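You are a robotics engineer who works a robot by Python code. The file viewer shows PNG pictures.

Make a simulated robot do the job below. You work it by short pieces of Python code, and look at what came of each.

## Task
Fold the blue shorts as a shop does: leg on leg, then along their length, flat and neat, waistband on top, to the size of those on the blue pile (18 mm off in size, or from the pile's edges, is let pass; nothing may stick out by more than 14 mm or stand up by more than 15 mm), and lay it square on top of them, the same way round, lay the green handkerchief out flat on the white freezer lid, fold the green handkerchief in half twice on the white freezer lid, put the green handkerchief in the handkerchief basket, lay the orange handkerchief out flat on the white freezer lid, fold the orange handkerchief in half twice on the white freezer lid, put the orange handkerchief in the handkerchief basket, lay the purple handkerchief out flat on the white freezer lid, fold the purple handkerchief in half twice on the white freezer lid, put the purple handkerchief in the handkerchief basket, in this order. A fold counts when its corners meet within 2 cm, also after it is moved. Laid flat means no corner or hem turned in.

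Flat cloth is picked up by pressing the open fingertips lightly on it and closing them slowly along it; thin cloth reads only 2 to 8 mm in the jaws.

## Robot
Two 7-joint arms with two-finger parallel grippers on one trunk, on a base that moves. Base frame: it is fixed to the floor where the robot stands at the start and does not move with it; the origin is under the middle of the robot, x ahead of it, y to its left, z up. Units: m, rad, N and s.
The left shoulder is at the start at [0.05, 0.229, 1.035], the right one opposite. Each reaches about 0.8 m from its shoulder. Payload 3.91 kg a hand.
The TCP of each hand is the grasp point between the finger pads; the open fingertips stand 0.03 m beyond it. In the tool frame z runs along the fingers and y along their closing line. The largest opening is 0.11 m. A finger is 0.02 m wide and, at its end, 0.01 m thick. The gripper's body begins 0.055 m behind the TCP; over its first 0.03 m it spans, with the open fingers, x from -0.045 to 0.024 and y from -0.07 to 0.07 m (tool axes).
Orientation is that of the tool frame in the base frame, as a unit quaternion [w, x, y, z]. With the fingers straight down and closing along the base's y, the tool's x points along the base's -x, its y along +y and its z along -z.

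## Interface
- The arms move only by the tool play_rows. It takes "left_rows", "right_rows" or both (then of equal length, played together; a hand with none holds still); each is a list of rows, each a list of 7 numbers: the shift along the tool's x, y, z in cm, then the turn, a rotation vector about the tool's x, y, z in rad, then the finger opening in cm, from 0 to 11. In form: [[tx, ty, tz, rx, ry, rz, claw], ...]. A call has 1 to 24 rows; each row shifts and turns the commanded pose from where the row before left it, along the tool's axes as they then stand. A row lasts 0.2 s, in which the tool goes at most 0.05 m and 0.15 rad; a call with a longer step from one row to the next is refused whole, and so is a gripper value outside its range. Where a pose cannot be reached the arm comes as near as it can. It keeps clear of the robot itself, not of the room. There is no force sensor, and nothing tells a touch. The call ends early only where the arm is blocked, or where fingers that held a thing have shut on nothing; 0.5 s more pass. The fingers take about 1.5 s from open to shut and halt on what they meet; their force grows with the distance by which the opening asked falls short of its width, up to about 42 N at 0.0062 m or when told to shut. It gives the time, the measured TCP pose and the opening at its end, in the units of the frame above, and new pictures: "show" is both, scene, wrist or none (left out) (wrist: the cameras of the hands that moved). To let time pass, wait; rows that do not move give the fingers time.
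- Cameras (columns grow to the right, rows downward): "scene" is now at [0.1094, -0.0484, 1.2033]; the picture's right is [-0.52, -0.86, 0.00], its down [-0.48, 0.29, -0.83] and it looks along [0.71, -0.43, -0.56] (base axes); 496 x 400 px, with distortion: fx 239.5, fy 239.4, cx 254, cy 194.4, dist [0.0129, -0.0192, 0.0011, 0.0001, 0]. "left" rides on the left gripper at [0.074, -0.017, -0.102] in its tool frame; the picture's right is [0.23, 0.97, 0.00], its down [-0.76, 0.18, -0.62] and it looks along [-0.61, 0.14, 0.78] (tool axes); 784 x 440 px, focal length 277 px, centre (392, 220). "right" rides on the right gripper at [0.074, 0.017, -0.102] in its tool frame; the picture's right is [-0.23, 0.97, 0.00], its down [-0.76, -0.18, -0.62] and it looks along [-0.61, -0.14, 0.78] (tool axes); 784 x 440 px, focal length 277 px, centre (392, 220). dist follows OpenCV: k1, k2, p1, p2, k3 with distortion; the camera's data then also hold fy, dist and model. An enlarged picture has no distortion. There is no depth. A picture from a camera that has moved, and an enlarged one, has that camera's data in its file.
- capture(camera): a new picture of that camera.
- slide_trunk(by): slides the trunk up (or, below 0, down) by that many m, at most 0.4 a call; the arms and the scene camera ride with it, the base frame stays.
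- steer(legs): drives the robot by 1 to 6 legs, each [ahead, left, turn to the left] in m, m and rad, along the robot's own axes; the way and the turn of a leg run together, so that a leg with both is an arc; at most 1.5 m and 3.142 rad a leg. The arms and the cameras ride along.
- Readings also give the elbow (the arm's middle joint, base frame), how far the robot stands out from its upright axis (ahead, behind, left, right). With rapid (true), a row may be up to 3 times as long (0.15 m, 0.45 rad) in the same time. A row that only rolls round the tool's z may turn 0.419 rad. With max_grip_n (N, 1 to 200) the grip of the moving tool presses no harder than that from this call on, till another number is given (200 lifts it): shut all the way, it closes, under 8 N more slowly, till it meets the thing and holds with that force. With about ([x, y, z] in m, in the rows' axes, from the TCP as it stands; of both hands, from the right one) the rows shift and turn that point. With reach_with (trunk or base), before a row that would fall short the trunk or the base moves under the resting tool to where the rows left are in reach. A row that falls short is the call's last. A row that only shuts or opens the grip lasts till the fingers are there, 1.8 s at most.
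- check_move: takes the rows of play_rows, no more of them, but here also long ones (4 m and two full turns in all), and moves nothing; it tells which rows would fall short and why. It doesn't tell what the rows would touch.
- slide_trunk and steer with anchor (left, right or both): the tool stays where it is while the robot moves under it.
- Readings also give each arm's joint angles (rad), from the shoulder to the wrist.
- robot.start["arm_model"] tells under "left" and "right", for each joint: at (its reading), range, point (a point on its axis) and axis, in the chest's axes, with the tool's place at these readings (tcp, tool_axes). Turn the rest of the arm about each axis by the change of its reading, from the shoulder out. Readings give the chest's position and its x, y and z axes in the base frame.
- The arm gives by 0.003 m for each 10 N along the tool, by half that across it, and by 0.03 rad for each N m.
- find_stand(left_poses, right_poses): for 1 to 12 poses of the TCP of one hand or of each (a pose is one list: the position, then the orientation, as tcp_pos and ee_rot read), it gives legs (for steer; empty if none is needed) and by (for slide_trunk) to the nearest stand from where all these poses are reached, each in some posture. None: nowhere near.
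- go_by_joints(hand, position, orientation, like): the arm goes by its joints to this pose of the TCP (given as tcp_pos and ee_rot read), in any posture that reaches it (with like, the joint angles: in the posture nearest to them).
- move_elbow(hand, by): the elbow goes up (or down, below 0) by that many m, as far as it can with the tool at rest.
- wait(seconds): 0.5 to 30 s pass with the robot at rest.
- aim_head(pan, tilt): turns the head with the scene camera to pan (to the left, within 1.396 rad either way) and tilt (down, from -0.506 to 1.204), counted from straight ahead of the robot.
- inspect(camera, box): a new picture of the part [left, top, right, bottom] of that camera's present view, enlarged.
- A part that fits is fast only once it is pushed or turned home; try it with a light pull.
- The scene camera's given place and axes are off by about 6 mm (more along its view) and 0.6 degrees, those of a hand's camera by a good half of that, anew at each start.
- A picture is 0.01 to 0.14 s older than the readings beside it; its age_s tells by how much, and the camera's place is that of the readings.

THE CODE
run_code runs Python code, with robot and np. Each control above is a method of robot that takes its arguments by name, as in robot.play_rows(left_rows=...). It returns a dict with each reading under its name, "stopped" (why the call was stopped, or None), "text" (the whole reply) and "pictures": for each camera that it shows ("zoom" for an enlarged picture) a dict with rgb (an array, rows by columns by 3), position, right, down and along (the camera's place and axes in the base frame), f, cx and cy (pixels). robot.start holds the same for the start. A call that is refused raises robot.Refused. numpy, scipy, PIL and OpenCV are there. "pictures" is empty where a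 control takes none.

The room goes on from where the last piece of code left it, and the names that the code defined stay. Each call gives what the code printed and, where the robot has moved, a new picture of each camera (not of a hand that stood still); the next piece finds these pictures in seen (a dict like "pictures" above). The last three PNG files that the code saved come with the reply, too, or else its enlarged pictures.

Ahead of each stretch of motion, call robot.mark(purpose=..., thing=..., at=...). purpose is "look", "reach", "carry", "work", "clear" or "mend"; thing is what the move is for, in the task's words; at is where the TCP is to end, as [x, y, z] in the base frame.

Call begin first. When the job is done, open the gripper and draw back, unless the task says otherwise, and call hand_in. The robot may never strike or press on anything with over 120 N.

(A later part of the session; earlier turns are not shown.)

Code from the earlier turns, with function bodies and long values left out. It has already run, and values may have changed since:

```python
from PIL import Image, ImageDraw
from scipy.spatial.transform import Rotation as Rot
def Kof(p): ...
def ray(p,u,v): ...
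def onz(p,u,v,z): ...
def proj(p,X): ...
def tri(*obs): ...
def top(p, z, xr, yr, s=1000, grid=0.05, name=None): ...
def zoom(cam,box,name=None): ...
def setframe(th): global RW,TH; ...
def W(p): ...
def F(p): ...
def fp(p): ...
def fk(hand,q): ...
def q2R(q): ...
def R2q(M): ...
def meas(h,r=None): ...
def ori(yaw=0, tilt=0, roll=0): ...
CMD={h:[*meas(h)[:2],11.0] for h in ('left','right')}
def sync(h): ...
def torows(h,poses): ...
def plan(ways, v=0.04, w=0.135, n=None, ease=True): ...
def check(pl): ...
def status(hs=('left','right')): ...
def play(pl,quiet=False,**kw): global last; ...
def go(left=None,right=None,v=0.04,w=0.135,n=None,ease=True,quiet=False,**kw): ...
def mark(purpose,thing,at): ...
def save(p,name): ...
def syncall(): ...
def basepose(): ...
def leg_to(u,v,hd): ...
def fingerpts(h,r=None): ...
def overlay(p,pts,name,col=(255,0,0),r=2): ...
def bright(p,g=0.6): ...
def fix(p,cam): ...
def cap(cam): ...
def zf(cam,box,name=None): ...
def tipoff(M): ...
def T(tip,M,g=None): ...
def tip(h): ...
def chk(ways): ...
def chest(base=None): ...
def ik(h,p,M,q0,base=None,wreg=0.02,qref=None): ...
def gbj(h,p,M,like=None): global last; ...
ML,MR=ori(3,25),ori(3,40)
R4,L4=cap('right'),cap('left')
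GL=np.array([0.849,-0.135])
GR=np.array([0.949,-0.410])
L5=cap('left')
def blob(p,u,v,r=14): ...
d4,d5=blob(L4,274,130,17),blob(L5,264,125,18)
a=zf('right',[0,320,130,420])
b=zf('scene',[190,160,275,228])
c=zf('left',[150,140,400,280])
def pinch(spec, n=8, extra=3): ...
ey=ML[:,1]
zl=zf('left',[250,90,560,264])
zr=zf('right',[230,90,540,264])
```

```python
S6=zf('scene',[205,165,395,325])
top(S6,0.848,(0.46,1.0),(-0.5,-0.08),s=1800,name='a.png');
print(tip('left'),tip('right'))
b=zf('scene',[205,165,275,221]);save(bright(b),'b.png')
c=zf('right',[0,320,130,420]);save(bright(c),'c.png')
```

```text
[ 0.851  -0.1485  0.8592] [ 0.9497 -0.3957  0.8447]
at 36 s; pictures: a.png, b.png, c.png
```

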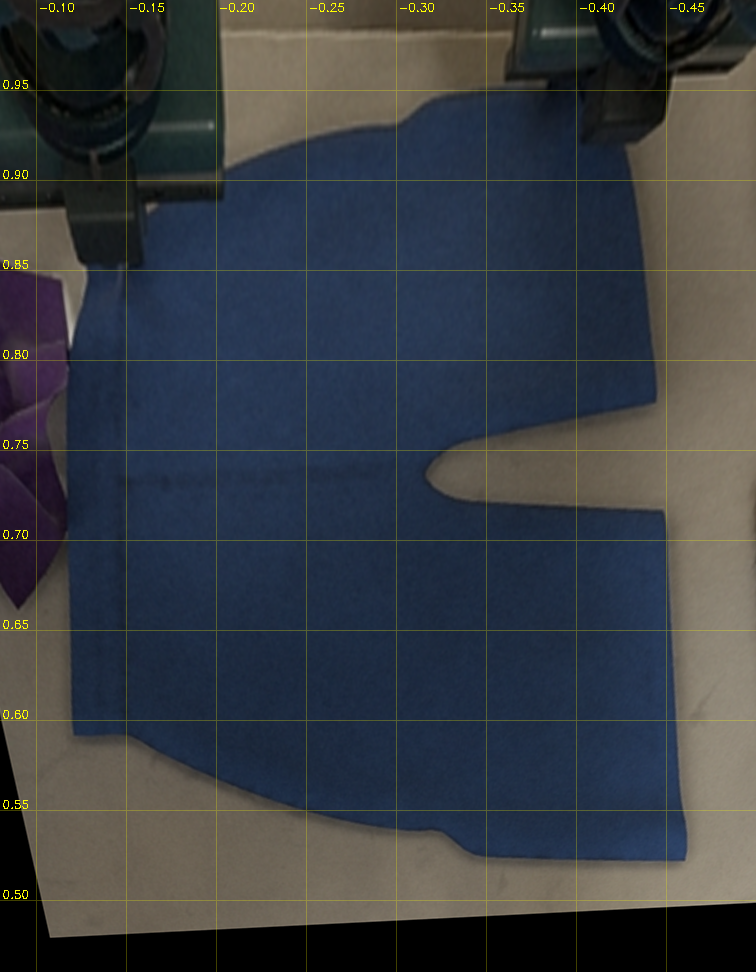

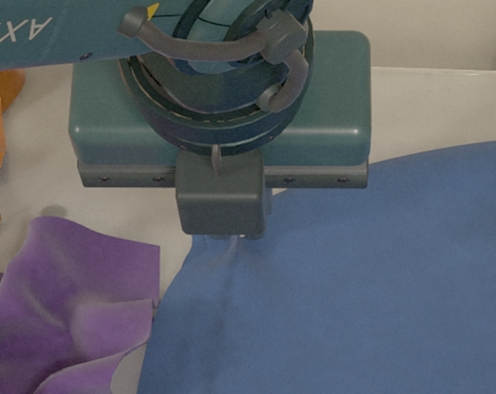

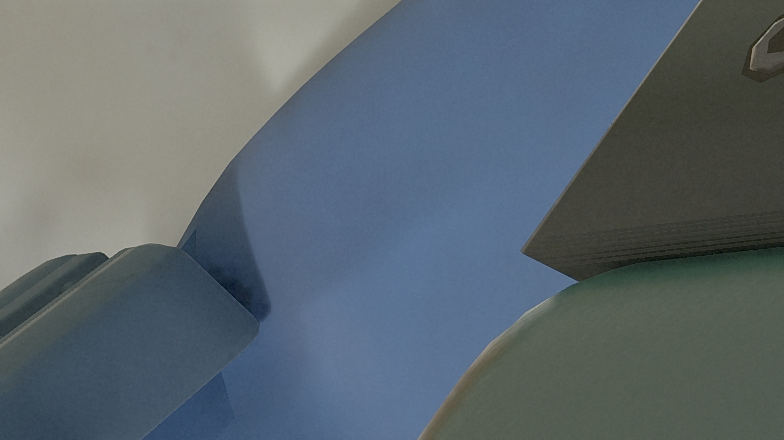

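```python
def arcpt(a,h,tl,tr,dl=0,dr=0):
    return (T((0.734-a*0.117,-0.153-a*0.005+dl,0.855+h*0.117),ori(3,tl)),
            T((0.744-a*0.206,-0.404-a*0.009+dr,0.846+h*0.206),ori(3,tr)))
seq=[arcpt(-0.92,0.2,25,40,0,0),arcpt(-0.62,0.62,26,40),arcpt(-0.28,0.9,28,40),arcpt(0.0,0.97,31,39)]
mark('work','blue shorts',seq[-1][1][0])
go(left=[s[0] for s in seq],right=[s[1] for s in seq],v=0.022)
S7=zf('scene',[195,120,405,325],'a.png')
```

```text
left pos [ 0.7262 -0.1533  0.9988] err mm [-0.1  0.1 -0. ] rot err 0.004 gap 0.0026 q [1.99, 0.236, -2.215, 1.669, -1.794, 0.92, 1.546] elb [0.5002 0.0718 1.3069]
right pos [ 0.7317 -0.404   1.0744] err mm [-0.4  0.6 -0.4] rot err 0.002 gap 0.0055 q [1.78, 0.876, -1.737, 1.962, -2.077, 1.218, 1.203] elb [ 0.4644 -0.6714  1.236 ]
base [ 0.1825 -0.2315] 0.053 chest z 1.1944 out [0.58, 0.3, 0.35, 0.52] t 40.3
at 41 s; pictures: scene, right, left, a.png
```

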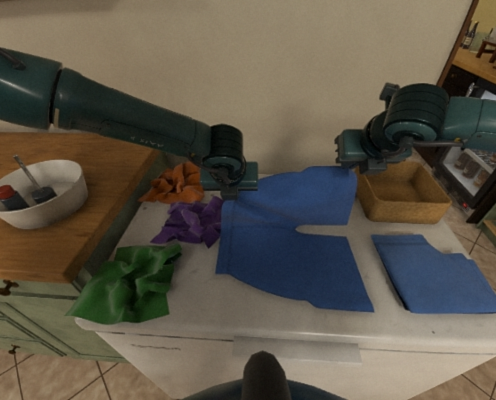

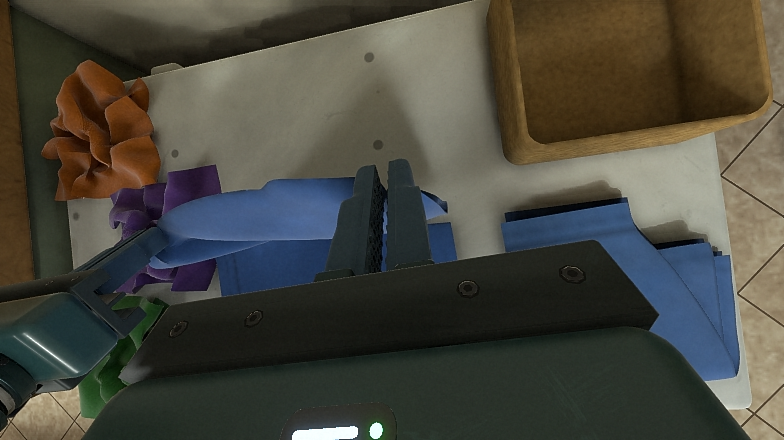

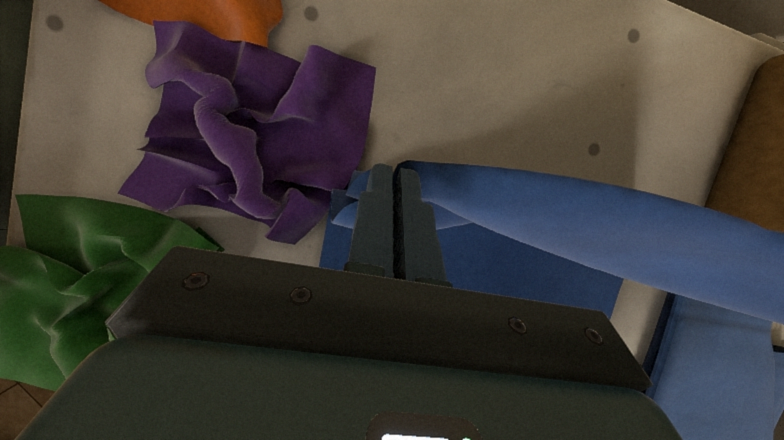

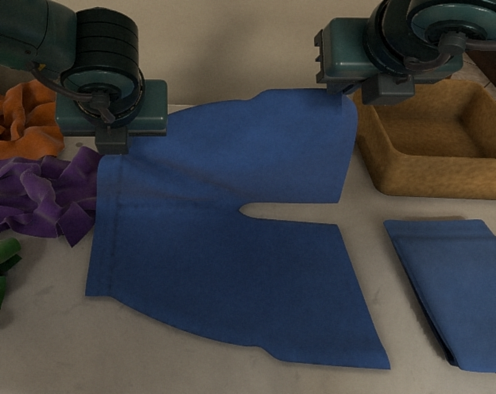

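```python
last=robot.slide_trunk(by=0.075,anchor='both');print(last['stopped']);status()
for el,er in [(55,55),(50,50)]:
    seq=[arcpt(0.3,0.9,38,43),arcpt(0.6,0.68,46,48),arcpt(0.82,0.40,el-3,er-2),arcpt(0.93,0.2,el,er),arcpt(1.0,0.12,el,er)]
    chk({'left':[s[0] for s in seq],'right':[s[1] for s in seq]})
```

```text
None
left pos [ 0.7259 -0.1535  0.9983] err mm [-0.4 -0.1 -0.5] rot err 0.003 gap 0.0026 q [1.854, 0.18, -2.297, 1.614, -1.955, 0.843, 1.681] elb [0.5174 0.0568 1.34  ]
right pos [ 0.7321 -0.4041  1.0736] err mm [-0.   0.5 -1.2] rot err 0.002 gap 0.0055 q [1.66, 0.862, -1.831, 1.953, -2.26, 1.112, 1.311] elb [ 0.4709 -0.6682  1.281 ]
base [ 0.1826 -0.2316] 0.053 chest z 1.267 out [0.58, 0.3, 0.34, 0.52] t 42.4
right hand would fall short: row 2, 3, 4, 5 (row 2: joint 5 at its end (1 is at the shoulder); short by 0.008 m and 0.0 rad; another posture of the arm reaches the last pose; with reach_with the robot looks for a place from which the rows are in reach)
right hand would fall short: row 2, 3, 4, 5 (row 2: joint 5 at its end (1 is at the shoulder); short by 0.008 m and 0.0 rad; another posture of the arm reaches the last pose; with reach_with the robot looks for a place from which the rows are in reach)
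at 42 s; pictures: scene
```

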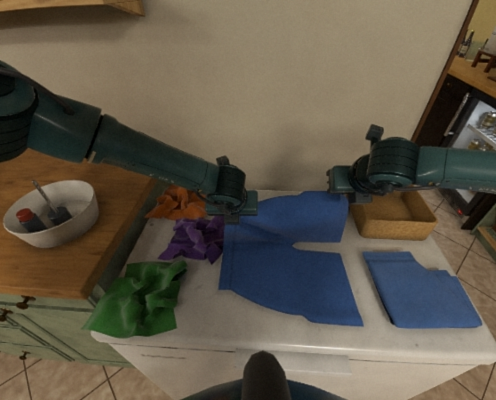

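```python
def mk(a,h,tl,tr,yl=3,yr=3,dl=0,dr=0):
    return (T((0.734-a*0.117,-0.153-a*0.005+dl,0.855+h*0.117),ori(yl,tl)),
            T((0.744-a*0.206,-0.404-a*0.009+dr,0.846+h*0.206),ori(yr,tr)))
AR=[(0.3,0.9),(0.6,0.68),(0.82,0.40),(0.93,0.2),(1.0,0.12)]
for er,yr in [(30,3),(35,3),(40,3),(40,-15),(50,-15),(50,-30),(40,20),(50,20),(50,35)]:
    seq=[mk(a,h,50,39+(er-39)*f,3,3+(yr-3)*f) for (a,h),f in zip(AR,[.3,.6,.9,1,1])]
    print(er,yr,end=' ');chk({'right':[s[1] for s in seq]})
```

```text
30 3 every row is in reach
35 3 right hand would fall short: row 4, 5 (row 4: joint 5 at its end (1 is at the shoulder); short by 0.021 m and 0.0 rad; another posture of the arm reaches the last pose; with reach_with the robot looks for a place from which the rows are in reach)
40 3 right hand would fall short: row 3, 4, 5 (row 3: joint 5 at its end (1 is at the shoulder); short by 0.013 m and 0.0 rad; another posture of the arm reaches the last pose; with reach_with the robot looks for a place from which the rows are in reach)
40 -15 every row is in reach
50 -15 right hand would fall short: row 4, 5 (row 4: joint 3, 5 at its end (1 is at the shoulder); short by 0.013 m and 0.017 rad; another posture of the arm reaches the last pose; with reach_with the robot looks for a place from which the rows are in reach)
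50 -30 every row is in reach
40 20 right hand would fall short: row 4, 5 (row 4: joint 5 at its end (1 is at the shoulder); short by 0.031 m and 0.017 rad; another posture of the arm reaches the last pose; with reach_with the robot looks for a place from which the rows are in reach)
50 20 right hand would fall short: row 3, 4, 5 (row 3: joint 5 at its end (1 is at the shoulder); short by 0.052 m and 0.07 rad; another posture of the arm reaches the last pose; with reach_with the robot looks for a place from which the rows are in reach)
50 35 every row is in reach
at 42 s; pictures: scene
```

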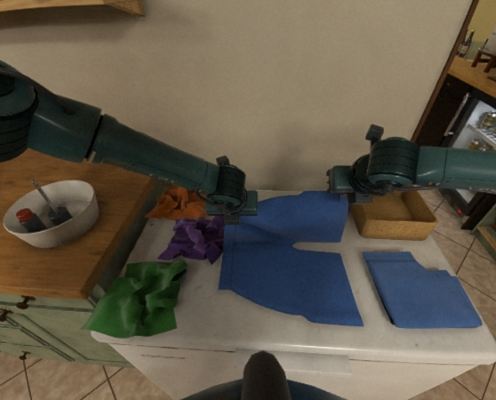

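```python
seq=[mk(a,h,31+(55-31)*f,39+(50-39)*f,3,3+(-30-3)*f) for (a,h),f in zip(AR,[.3,.65,.95,1,1])]
chk({'left':[s[0] for s in seq],'right':[s[1] for s in seq]})
mark('work','blue shorts',seq[2][1][0])
go(left=[s[0] for s in seq[:3]],right=[s[1] for s in seq[:3]],v=0.02)
S7=zf('scene',[195,180,405,345],'a.png')
```

```text
every row is in reach
left pos [ 0.6191 -0.1583  0.9267] err mm [-0.1 -0.2 -0.1] rot err 0.003 gap 0.0026 q [1.525, 0.147, -2.37, 1.946, -2.834, 1.428, 2.361] elb [0.5255 0.0481 1.2411]
right pos [ 0.5599 -0.4028  0.9546] err mm [-0.2  0.5 -0.1] rot err 0.008 gap 0.0026 q [1.33, 0.59, -2.124, 2.264, -2.77, 1.862, 2.416] elb [ 0.5079 -0.6024  1.1962]
base [ 0.1827 -0.2315] 0.053 chest z 1.2696 out [0.47, 0.3, 0.33, 0.46] t 45.2
at 45 s; pictures: scene, right, left, a.png
```

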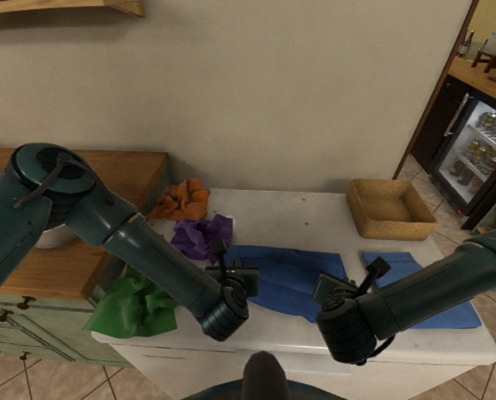

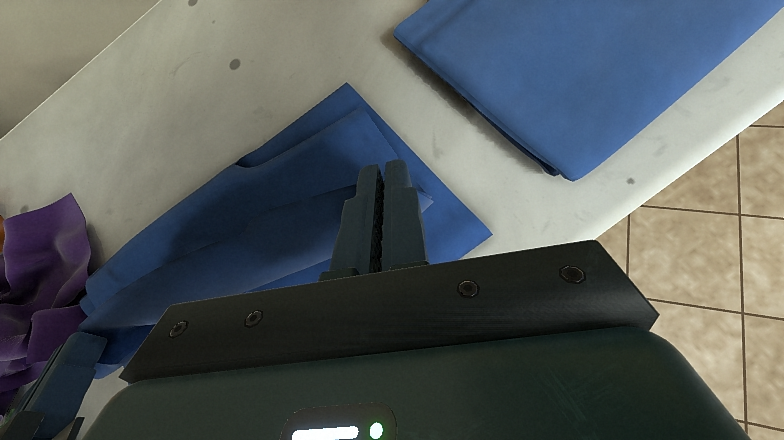

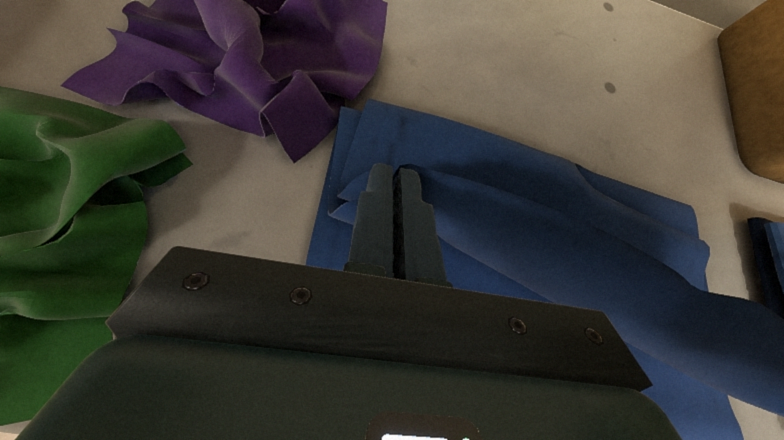

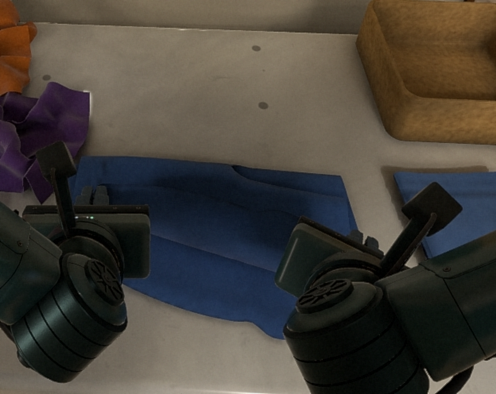

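```python
zr=zf('right',[60,70,500,318]);zl=zf('left',[290,70,784,348])
save(bright(zr),'a.png');save(bright(zl),'b.png')
a=top(bright(zl),0.85,(0.5,0.8),(-0.5,-0.08),s=1500,grid=0.05);b=top(bright(zr),0.85,(0.5,0.8),(-0.5,-0.08),s=1500,grid=0.05);c=top(bright(S7),0.85,(0.5,0.8),(-0.5,-0.08),s=1500,grid=0.05)
Image.fromarray(np.vstack([np.hstack([a,b]),np.hstack([c,c*0])])).save('c.png')
```

```text
at 45 s; pictures: a.png, b.png, c.png
```

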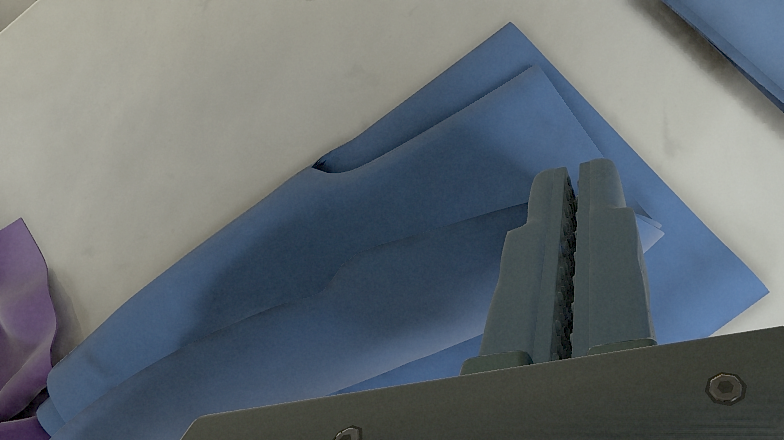

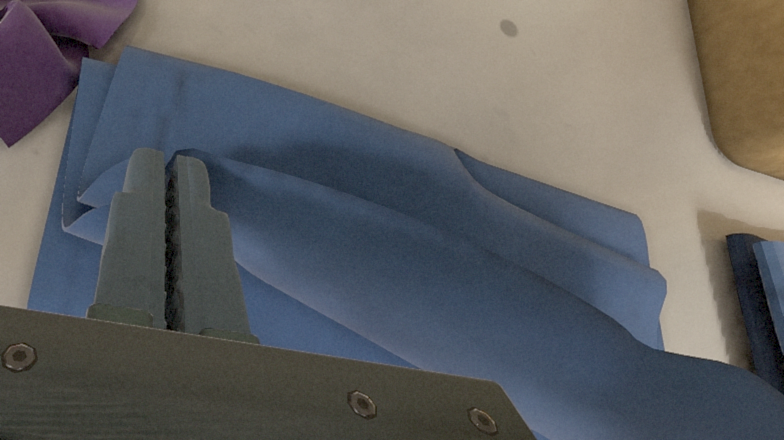

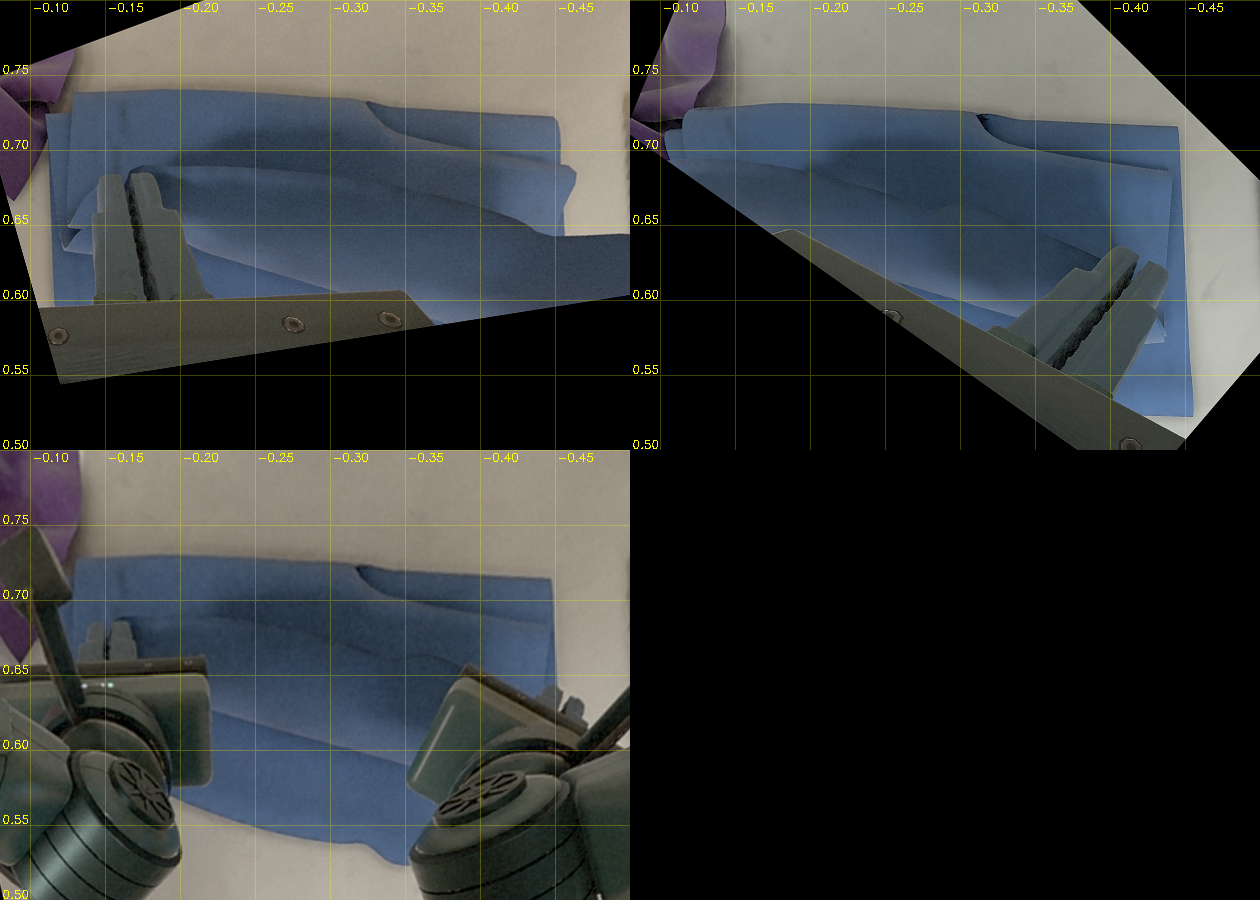

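```python
def rv(ax,deg): 
    ax=np.array(ax,float);return Rot.from_rotvec(ax/np.linalg.norm(ax)*np.radians(deg)).as_matrix()
MRf=rv((1,-1,0),15)@ori(88,40);MLf=rv((-1,-1,0),33)@ori(-82,25)
print(MRf[:,2],MLf[:,2],tip('left'),tip('right'))
def T2(tp,M,g=None): return (np.array(tp,float)-0.022*M[:,2]+np.array([0,0,0.009]),M,g)   # pinch point in the pads
for h in ('left','right'): print(h,CMD[h][0]+0.022*CMD[h][1][:,2]-np.array([0,0,0.009]))
wl=[T2((0.645,-0.165,0.905),rv((-1,-1,0),10)@ori(-35,40)),T2((0.64,-0.178,0.89),MLf)]
wr=[T2((0.585,-0.402,0.93),ori(25,33)),T2((0.572,-0.393,0.90),MRf)]
pl=plan({'left':wl,'right':wr},w=0.13);check(pl);
```

```text
[ 0.1513  0.7713 -0.6183] [ 0.3693 -0.729  -0.5763] [ 0.638  -0.1573  0.9018] [ 0.5748 -0.4107  0.9282]
left [ 0.6369 -0.1572  0.9048]
right [ 0.5749 -0.4113  0.9314]
rows 17 left hand would fall short: row 3, 4, 5, 6, 7, 8, 9, 10, 11, 12, 13, 14 (row 3: joint 3, 5 at its end (1 is at the shoulder); short by 0.002 m and 0.07 rad; another posture of the arm reaches the last pose; with reach_with the robot looks for a place from which the rows are in reach)
right hand would fall short: row 17 (row 17: joint 3, 5 at its end (1 is at the shoulder); short by 0.004 m and 0.105 rad; another posture of the arm reaches the last pose; with reach_with the robot looks for a place from which the rows are in reach)
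at 45 s; pictures: scene
```

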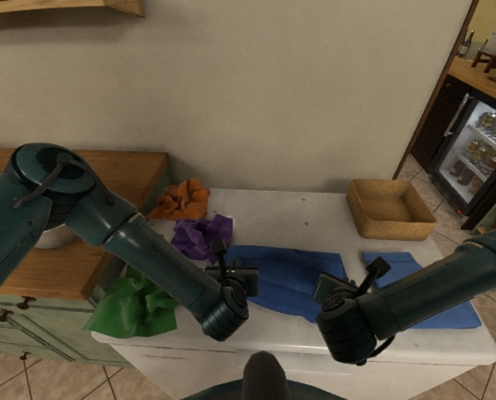

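```python
import itertools
def okp(pl):
    N=len(next(iter(pl.values())));idx=np.unique(np.round(np.linspace(0,N-1,min(N,24))).astype(int))
    t=robot.check_move(**{h+'_rows':torows(h,[pl[h][i] for i in idx]) for h in pl})['text']
    return 'ok' if 'every row' in t else t[:150]
for tm,phi,yaw,tf in itertools.product([25,35],[0,15,25],[-82],[25,35]):
    wl=[T2((0.645,-0.165,0.905),ori(-25,tm)),T2((0.64,-0.178,0.89),rv((-1,-1,0),phi)@ori(yaw,tf))]
    print('L',tm,phi,yaw,tf,okp(plan({'left':wl},w=0.13)))
for tm,phi,yaw,tf in itertools.product([33],[0,8],[75,88],[40,48]):
    wr=[T2((0.585,-0.402,0.93),ori(25,tm)),T2((0.572,-0.393,0.90),rv((1,-1,0),phi)@ori(yaw,tf))]
    print('R',tm,phi,yaw,tf,okp(plan({'right':wr},w=0.13)))
```

```text
L 25 0 -82 25 ok
L 25 0 -82 35 ok
L 25 15 -82 25 ok
L 25 15 -82 35 ok
L 25 25 -82 25 ok
L 25 25 -82 35 ok
L 35 0 -82 25 ok
L 35 0 -82 35 left hand would fall short: row 11 (row 11: joint 3 at its end (1 is at the shoulder); short by 0.001 m and 0.052 rad; another posture of the arm reac
L 35 15 -82 25 ok
L 35 15 -82 35 ok
L 35 25 -82 25 ok
L 35 25 -82 35 ok
R 33 0 75 40 ok
R 33 0 75 48 right hand would fall short: row 14 (row 14: joint 3 at its end (1 is at the shoulder); short by 0.005 m and 0.087 rad; another posture of the arm rea
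R 33 0 88 40 ok
R 33 0 88 48 ok
R 33 8 75 40 ok
R 33 8 75 48 ok
R 33 8 88 40 ok
R 33 8 88 48 right hand would fall short: row 15, 17 (row 15: joint 3, 5 at its end (1 is at the shoulder); short by 0.002 m and 0.052 rad; another posture of the
at 45 s; pictures: scene
```

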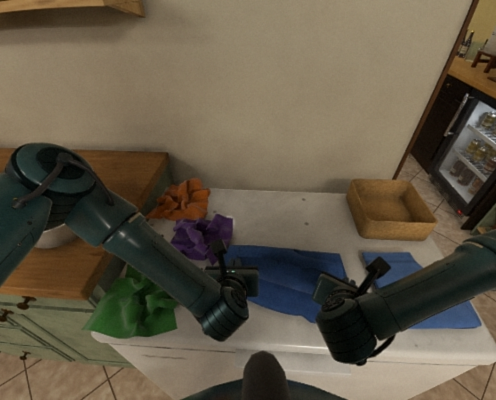

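```python
MRf=rv((1,-1,0),8)@ori(85,41);MLf=rv((-1,-1,0),25)@ori(-82,28)
wl=[T2((0.645,-0.165,0.905),ori(-25,33)),T2((0.64,-0.176,0.89),MLf)]
wr=[T2((0.585,-0.402,0.93),ori(25,33)),T2((0.574,-0.395,0.90),MRf)]
pl=plan({'left':wl,'right':wr},w=0.13);o=okp(pl);print(o)
if o=='ok':
    mark('work','blue shorts',wr[-1][0]);play(pl)
    S7=zf('scene',[195,200,405,345]);save(bright(S7),'a.png')
    save(bright(zf('right',[200,20,620,258])),'b.png');save(bright(zf('left',[170,20,590,258])),'c.png')
```

```text
ok
left pos [ 0.6332 -0.1609  0.9127] err mm [-0.1 -0.4 -0.4] rot err 0.002 gap 0.0023 q [1.457, 0.613, -2.217, 1.73, -2.642, 0.028, 0.494] elb [0.4712 0.1793 1.2269]
right pos [ 0.571  -0.4108  0.9235] err mm [-0.2  0.1 -0.4] rot err 0.004 gap 0.0026 q [1.274, 1.194, -1.97, 1.915, -0.923, 0.415, -1.45] elb [ 0.3804 -0.7314  1.2229]
base [ 0.1826 -0.2316] 0.053 chest z 1.2688 out [0.5, 0.3, 0.47, 0.58] t 49.3
at 50 s; pictures: scene, right, left, a.png, b.png, c.png
```

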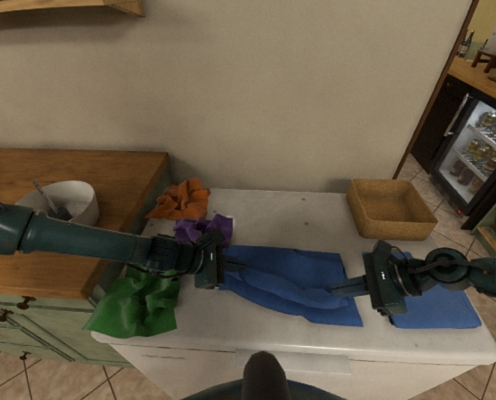

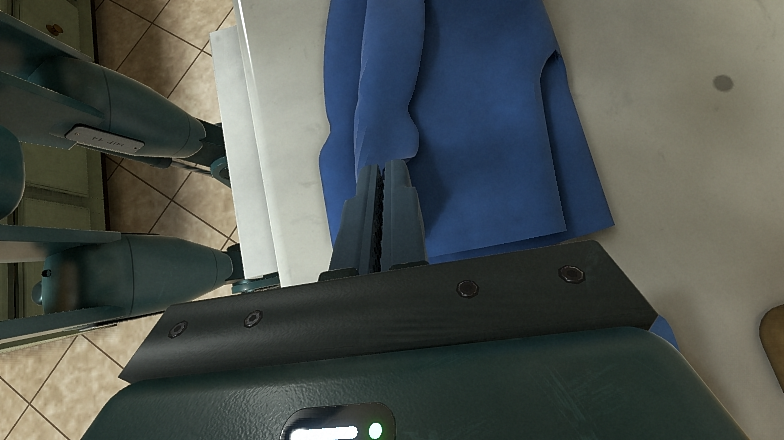

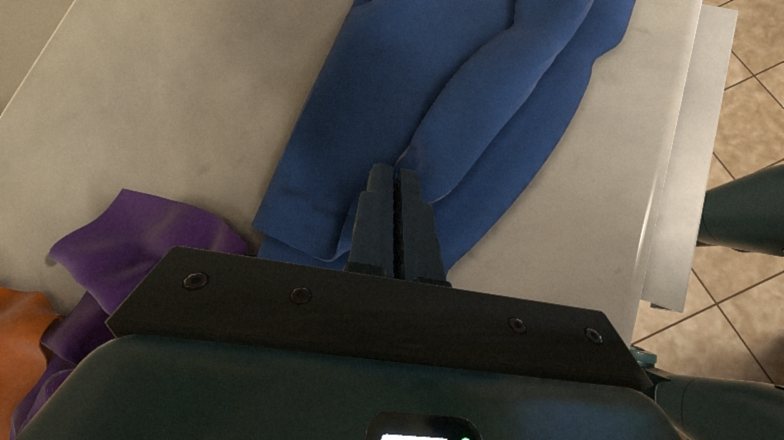

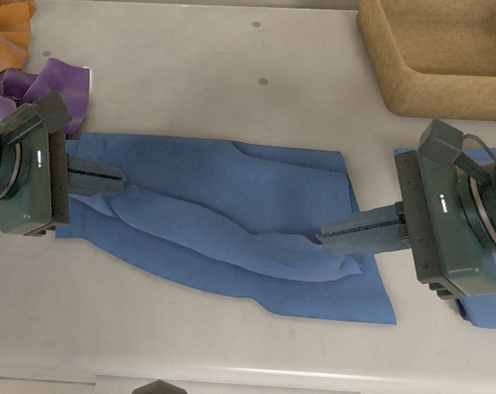

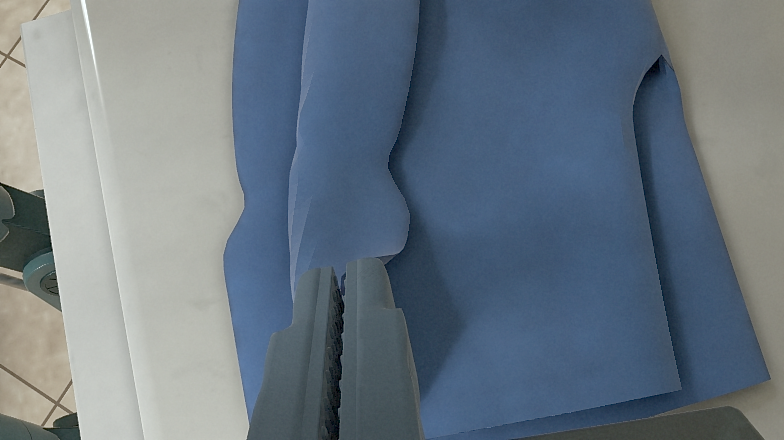

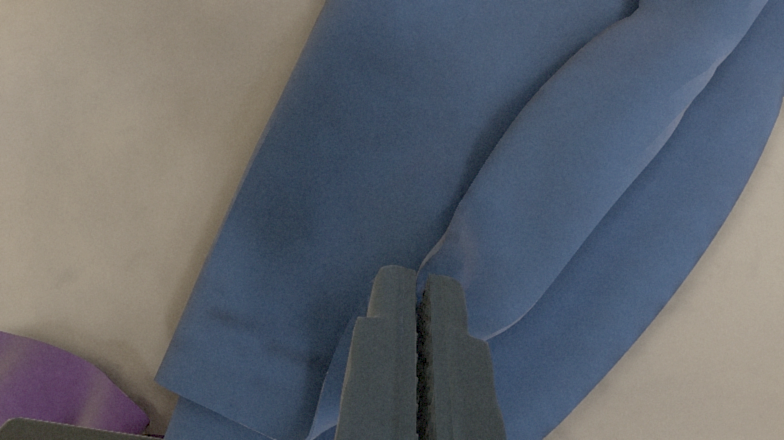

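```python
wl=[T2((0.685,-0.158,0.928),MLf),T2((0.738,-0.149,0.950),MLf)]
wr=[T2((0.655,-0.398,0.985),MRf),T2((0.738,-0.399,1.028),MRf)]
pl=plan({'left':wl,'right':wr},v=0.025);o=okp(pl);print(o)
if o=='ok':
    mark('mend','blue shorts',wr[-1][0]);play(pl)
    S7=zf('scene',[195,180,405,345]);save(bright(S7),'a.png')
```

```text
ok
left pos [ 0.7317 -0.1335  0.9725] err mm [ 0.4  0.  -0.6] rot err 0.003 gap 0.0023 q [1.775, 0.382, -2.557, 1.438, -2.452, -0.353, 0.668] elb [0.5033 0.1207 1.3119]
right pos [ 0.7344 -0.4139  1.0521] err mm [-0.7  1.   0.2] rot err 0.006 gap 0.0026 q [1.518, 0.946, -1.775, 1.442, -0.768, 0.876, -1.353] elb [ 0.4516 -0.6865  1.2541]
base [ 0.1826 -0.2314] 0.053 chest z 1.2687 out [0.6, 0.3, 0.41, 0.53] t 52.0
at 52 s; pictures: scene, right, left, a.png
```

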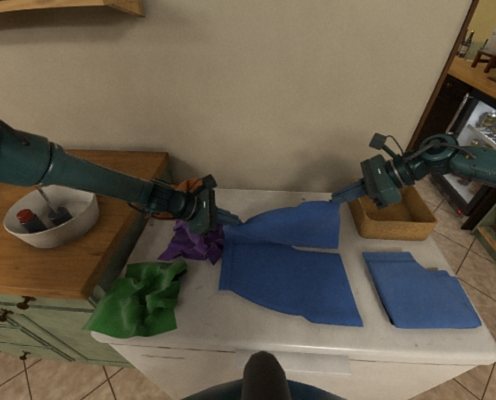

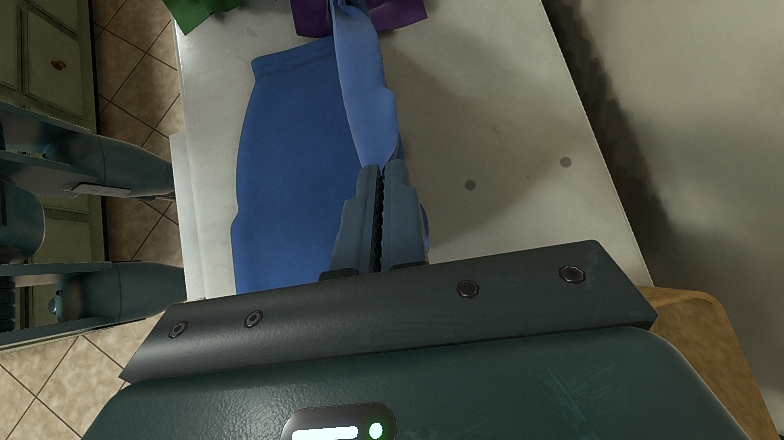

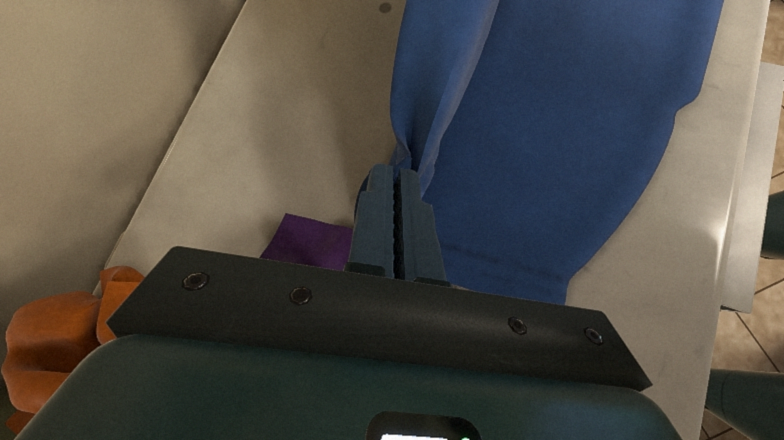

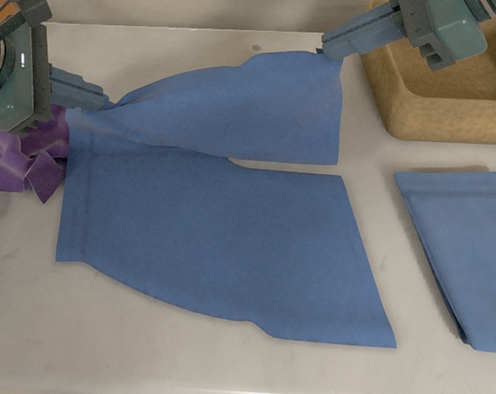

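```python
wl=[T2((0.722,-0.150,0.936),MLf),T2((0.700,-0.150,0.916),MLf),T2((0.672,-0.151,0.892),MLf)]
wr=[T2((0.712,-0.404,1.008),MRf),T2((0.668,-0.408,0.965),MRf),T2((0.612,-0.412,0.915),MRf)]
pl=plan({'left':wl,'right':wr},v=0.018);o=okp(pl);print(o)
if o=='ok':
    mark('work','blue shorts',wr[-1][0]);play(pl)
    S7=zf('scene',[195,200,405,345]);save(bright(S7),'a.png')
    top(bright(S7),0.853,(0.5,0.8),(-0.5,-0.08),s=2400,grid=0.02,name='b.png')
```

```text
ok
left pos [ 0.666  -0.1352  0.9145] err mm [ 0.7  0.3 -0.6] rot err 0.006 gap 0.0023 q [1.557, 0.562, -2.358, 1.609, -2.461, -0.136, 0.401] elb [0.4818 0.1671 1.2512]
right pos [ 0.6084 -0.4271  0.9389] err mm [-0.7  0.9 -0. ] rot err 0.003 gap 0.0026 q [1.279, 1.176, -1.881, 1.801, -0.85, 0.543, -1.496] elb [ 0.3868 -0.7283  1.2241]
base [ 0.1827 -0.2315] 0.053 chest z 1.2688 out [0.53, 0.3, 0.46, 0.57] t 55.0
at 55 s; pictures: scene, right, left, a.png, b.png
```

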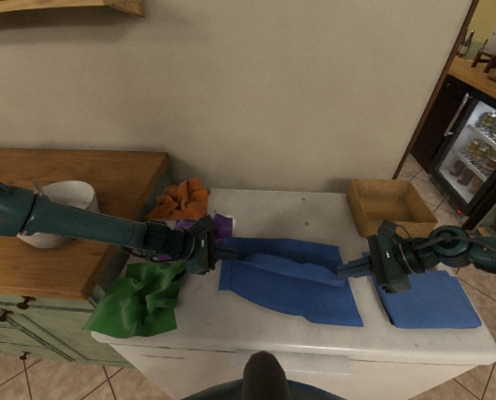

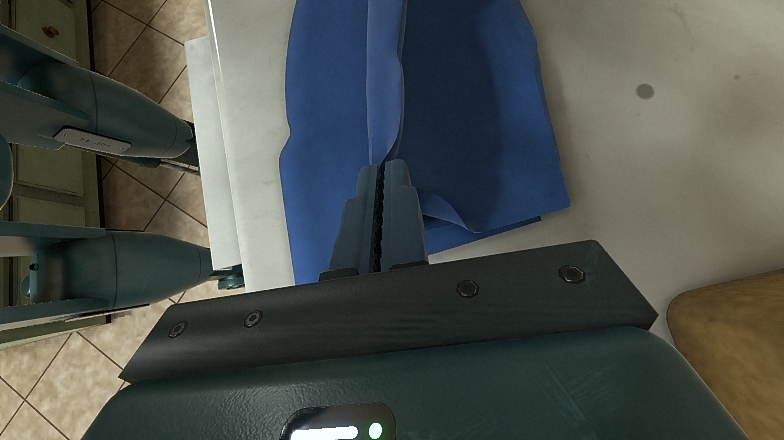

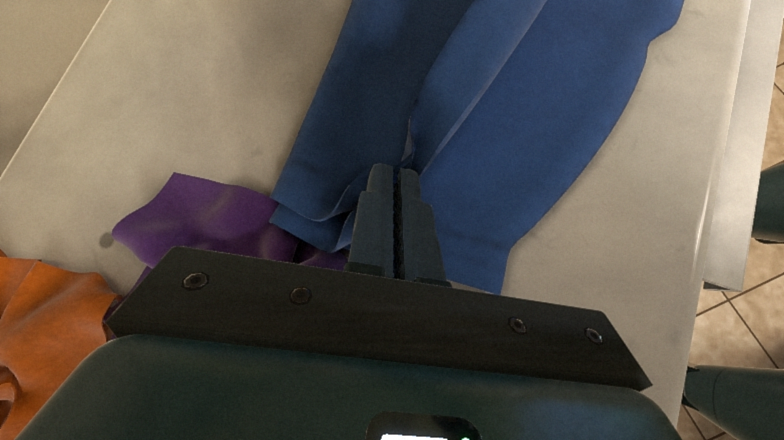

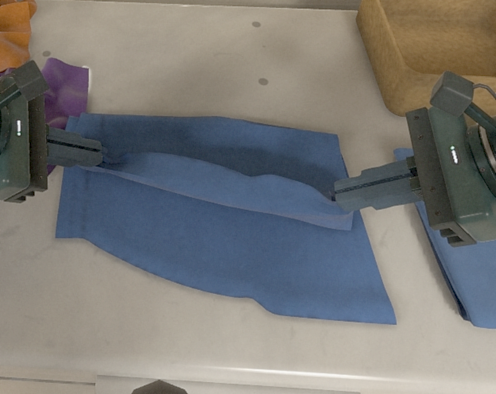

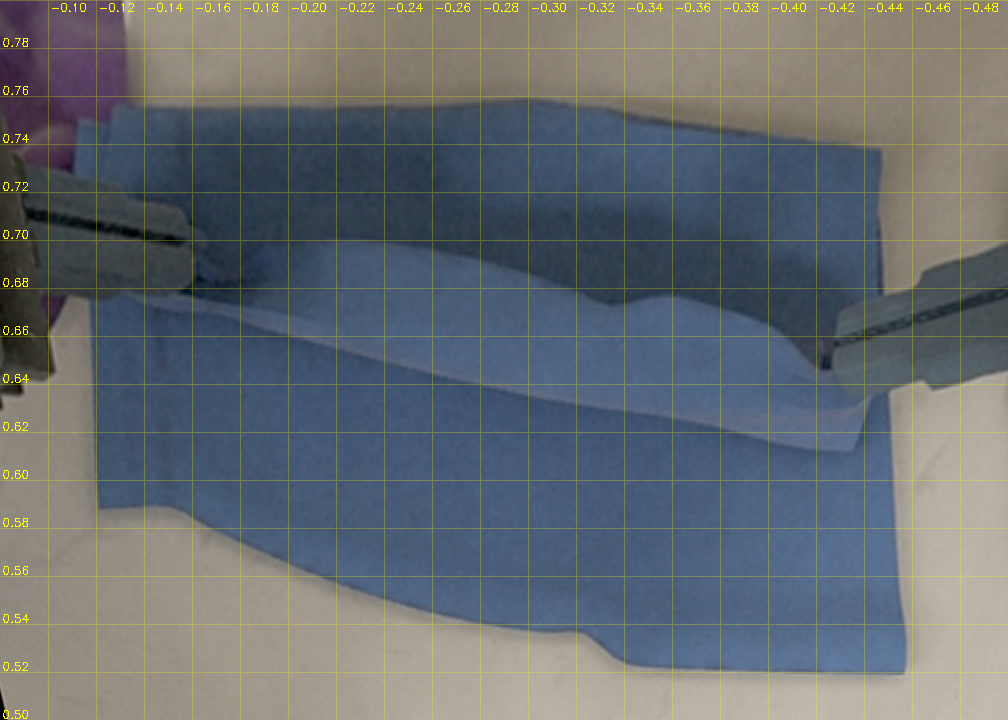

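```python
wl=[T2((0.637,-0.151,0.880),MLf)]
wr=[T2((0.560,-0.415,0.882),MRf)]
pl=plan({'left':wl,'right':wr},v=0.012);o=okp(pl);print(o)
def shot(z=0.853,box=[195,200,405,345],xr=(0.5,0.8),yr=(-0.5,-0.08),s=2400):
    global S7
    S7=zf('scene',box);save(bright(S7),'a.png')
    top(bright(S7),z,xr,yr,s=s,grid=0.02,name='b.png')
if o=='ok':
    mark('work','blue shorts',wr[-1][0]);play(pl);shot()
```

```text
ok
left pos [ 0.6303 -0.1361  0.9025] err mm [ 0.  -0.6 -0.6] rot err 0.003 gap 0.0023 q [1.45, 0.663, -2.248, 1.719, -2.489, -0.028, 0.304] elb [0.4616 0.1917 1.2259]
right pos [ 0.5568 -0.4301  0.906 ] err mm [-0.4  0.9  0.1] rot err 0.003 gap 0.0026 q [1.159, 1.241, -1.902, 1.895, -0.874, 0.428, -1.576] elb [ 0.3637 -0.7383  1.2148]
base [ 0.1826 -0.2314] 0.053 chest z 1.2688 out [0.49, 0.3, 0.48, 0.58] t 56.8
at 57 s; pictures: scene, right, left, a.png, b.png
```

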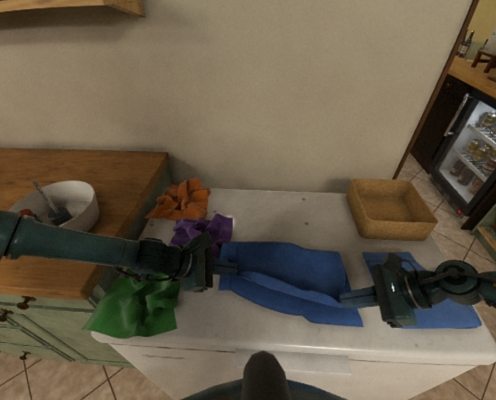

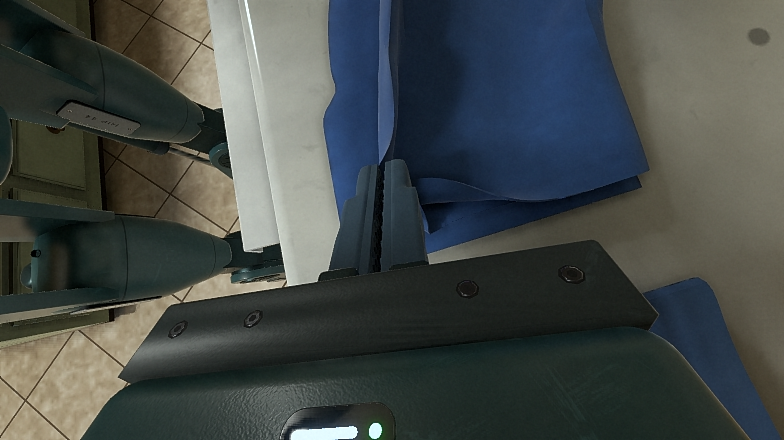

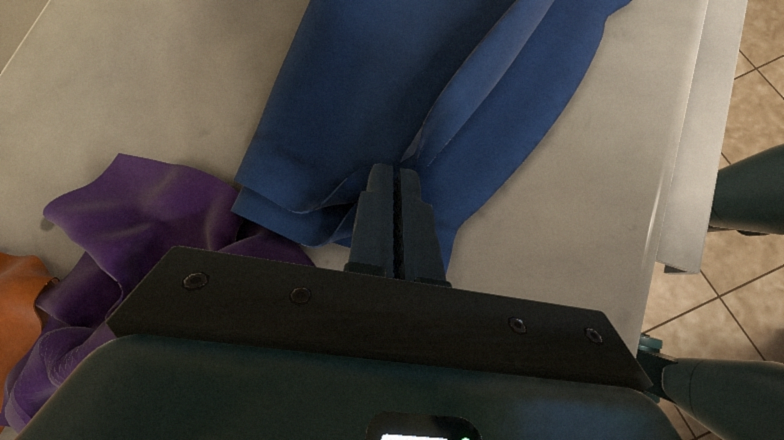

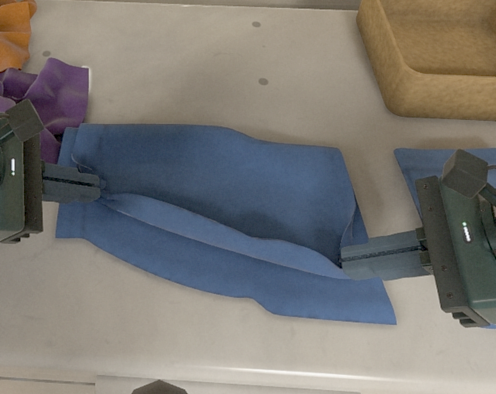

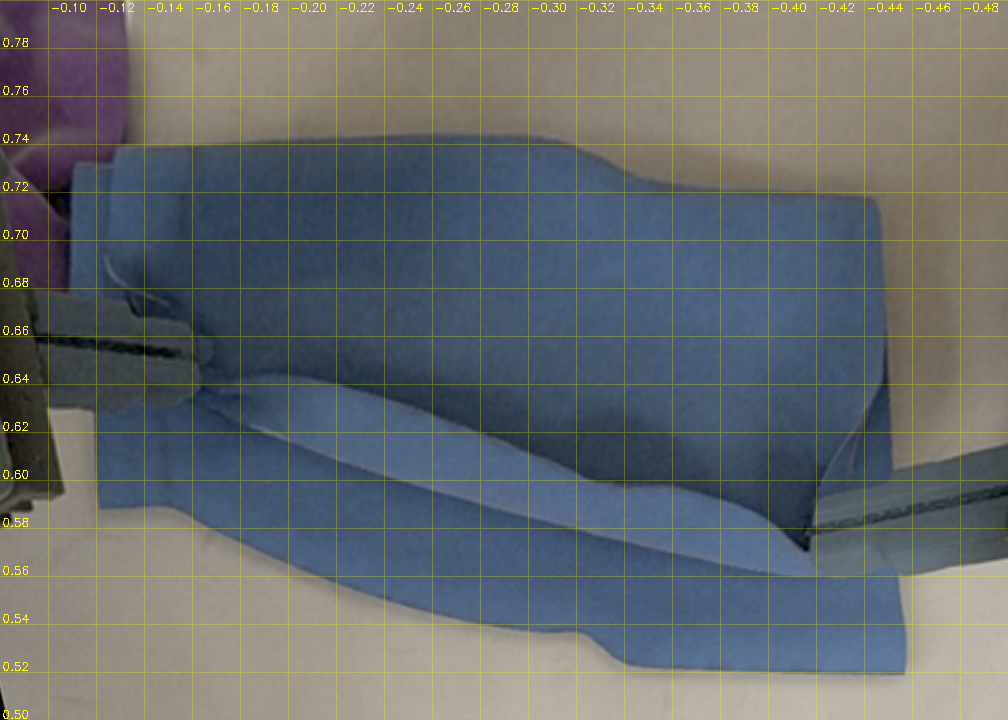

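```python
wl=[T2((0.622,-0.150,0.872),MLf,0)]
wr=[T2((0.543,-0.418,0.868),MRf,0)]
pl=plan({'left':wl,'right':wr},v=0.008);print(okp(pl))
mark('work','blue shorts',wr[-1][0]);play(pl);shot()
```

```text
ok
left pos [ 0.6159 -0.1353  0.8951] err mm [ 0.5 -0.8 -0. ] rot err 0.002 gap 0.0023 q [1.388, 0.703, -2.196, 1.752, -2.512, 0.01, 0.265] elb [0.4509 0.2009 1.2121]
right pos [ 0.5398 -0.4335  0.8918] err mm [-0.4  0.5 -0.1] rot err 0.003 gap 0.0026 q [1.094, 1.257, -1.895, 1.906, -0.855, 0.394, -1.642] elb [ 0.3559 -0.7399  1.2108]
base [ 0.1827 -0.2315] 0.053 chest z 1.2688 out [0.48, 0.3, 0.49, 0.58] t 57.9
at 58 s; pictures: scene, right, left, a.png, b.png
```

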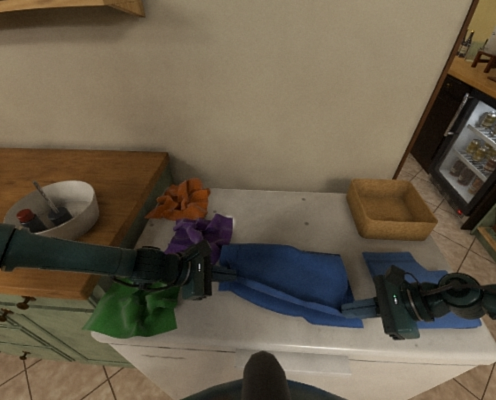

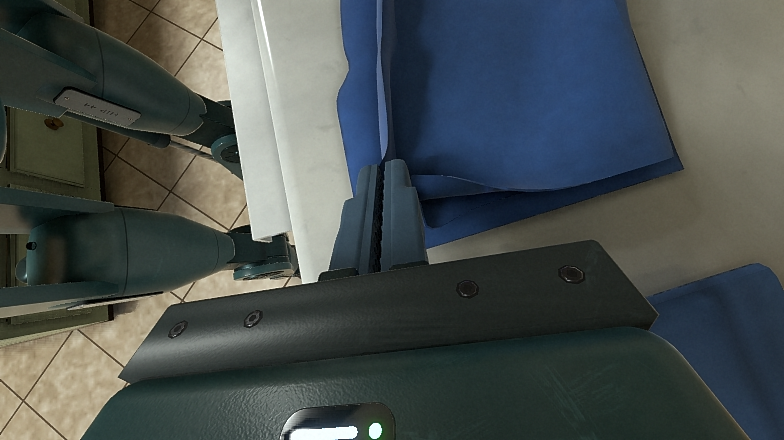

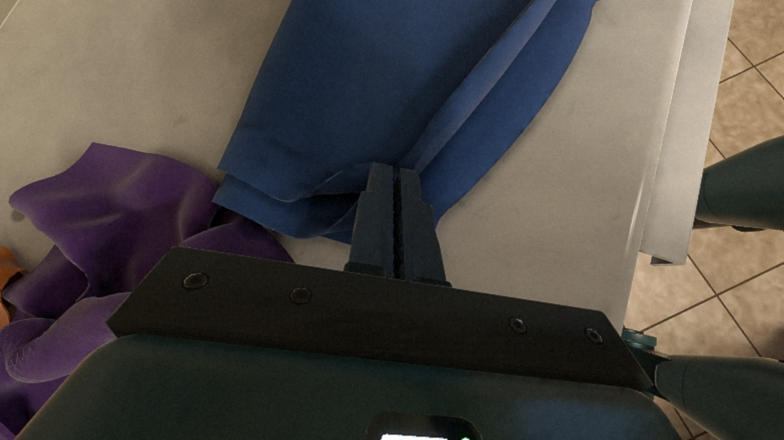

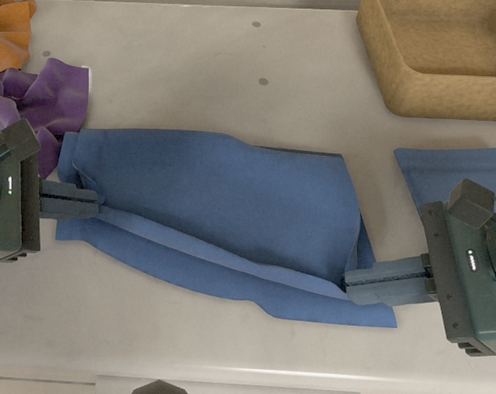

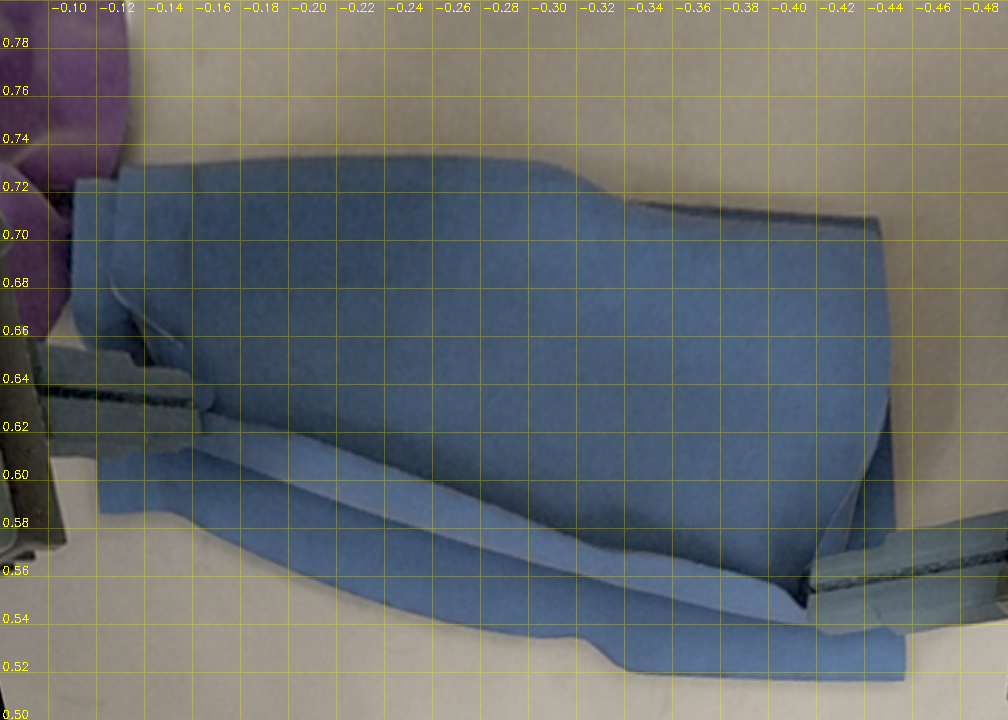

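```python
wl=[T2((0.612,-0.149,0.873),MLf,2.0),T2((0.588,-0.140,0.882),MLf,2.6),T2((0.58,-0.09,0.95),MLf,4)]
wr=[T2((0.533,-0.419,0.869),MRf,2.0),T2((0.508,-0.428,0.878),MRf,2.6),T2((0.51,-0.47,0.95),MRf,4)]
p1=plan({'left':wl[:1],'right':wr[:1]},n=3)
sv={h:list(CMD[h]) for h in CMD}
for h,w in (('left',wl),('right',wr)): CMD[h]=list(w[0])
p2=plan({'left':wl[1:],'right':wr[1:]},v=0.016)
CMD.update(sv)
pl={h:p1[h]+p2[h] for h in p1};print(okp(pl))
mark('clear','blue shorts',wr[-1][0]);play(pl);shot()
```

```text
ok
left pos [ 0.5732 -0.0742  0.9732] err mm [-0.1  0.4  0.1] rot err 0.006 gap 0.0383 q [1.815, 0.913, -2.531, 2.066, -2.269, -0.045, 0.075] elb [0.4047 0.2485 1.301 ]
right pos [ 0.5069 -0.4865  0.974 ] err mm [-0.2 -0.5  0.1] rot err 0.004 gap 0.04 q [1.178, 1.59, -1.801, 2.107, -0.902, 0.623, -1.59] elb [ 0.2697 -0.7661  1.2602]
base [ 0.1825 -0.2315] 0.053 chest z 1.269 out [0.44, 0.3, 0.54, 0.6] t 60.6
at 61 s; pictures: scene, right, left, a.png, b.png
```

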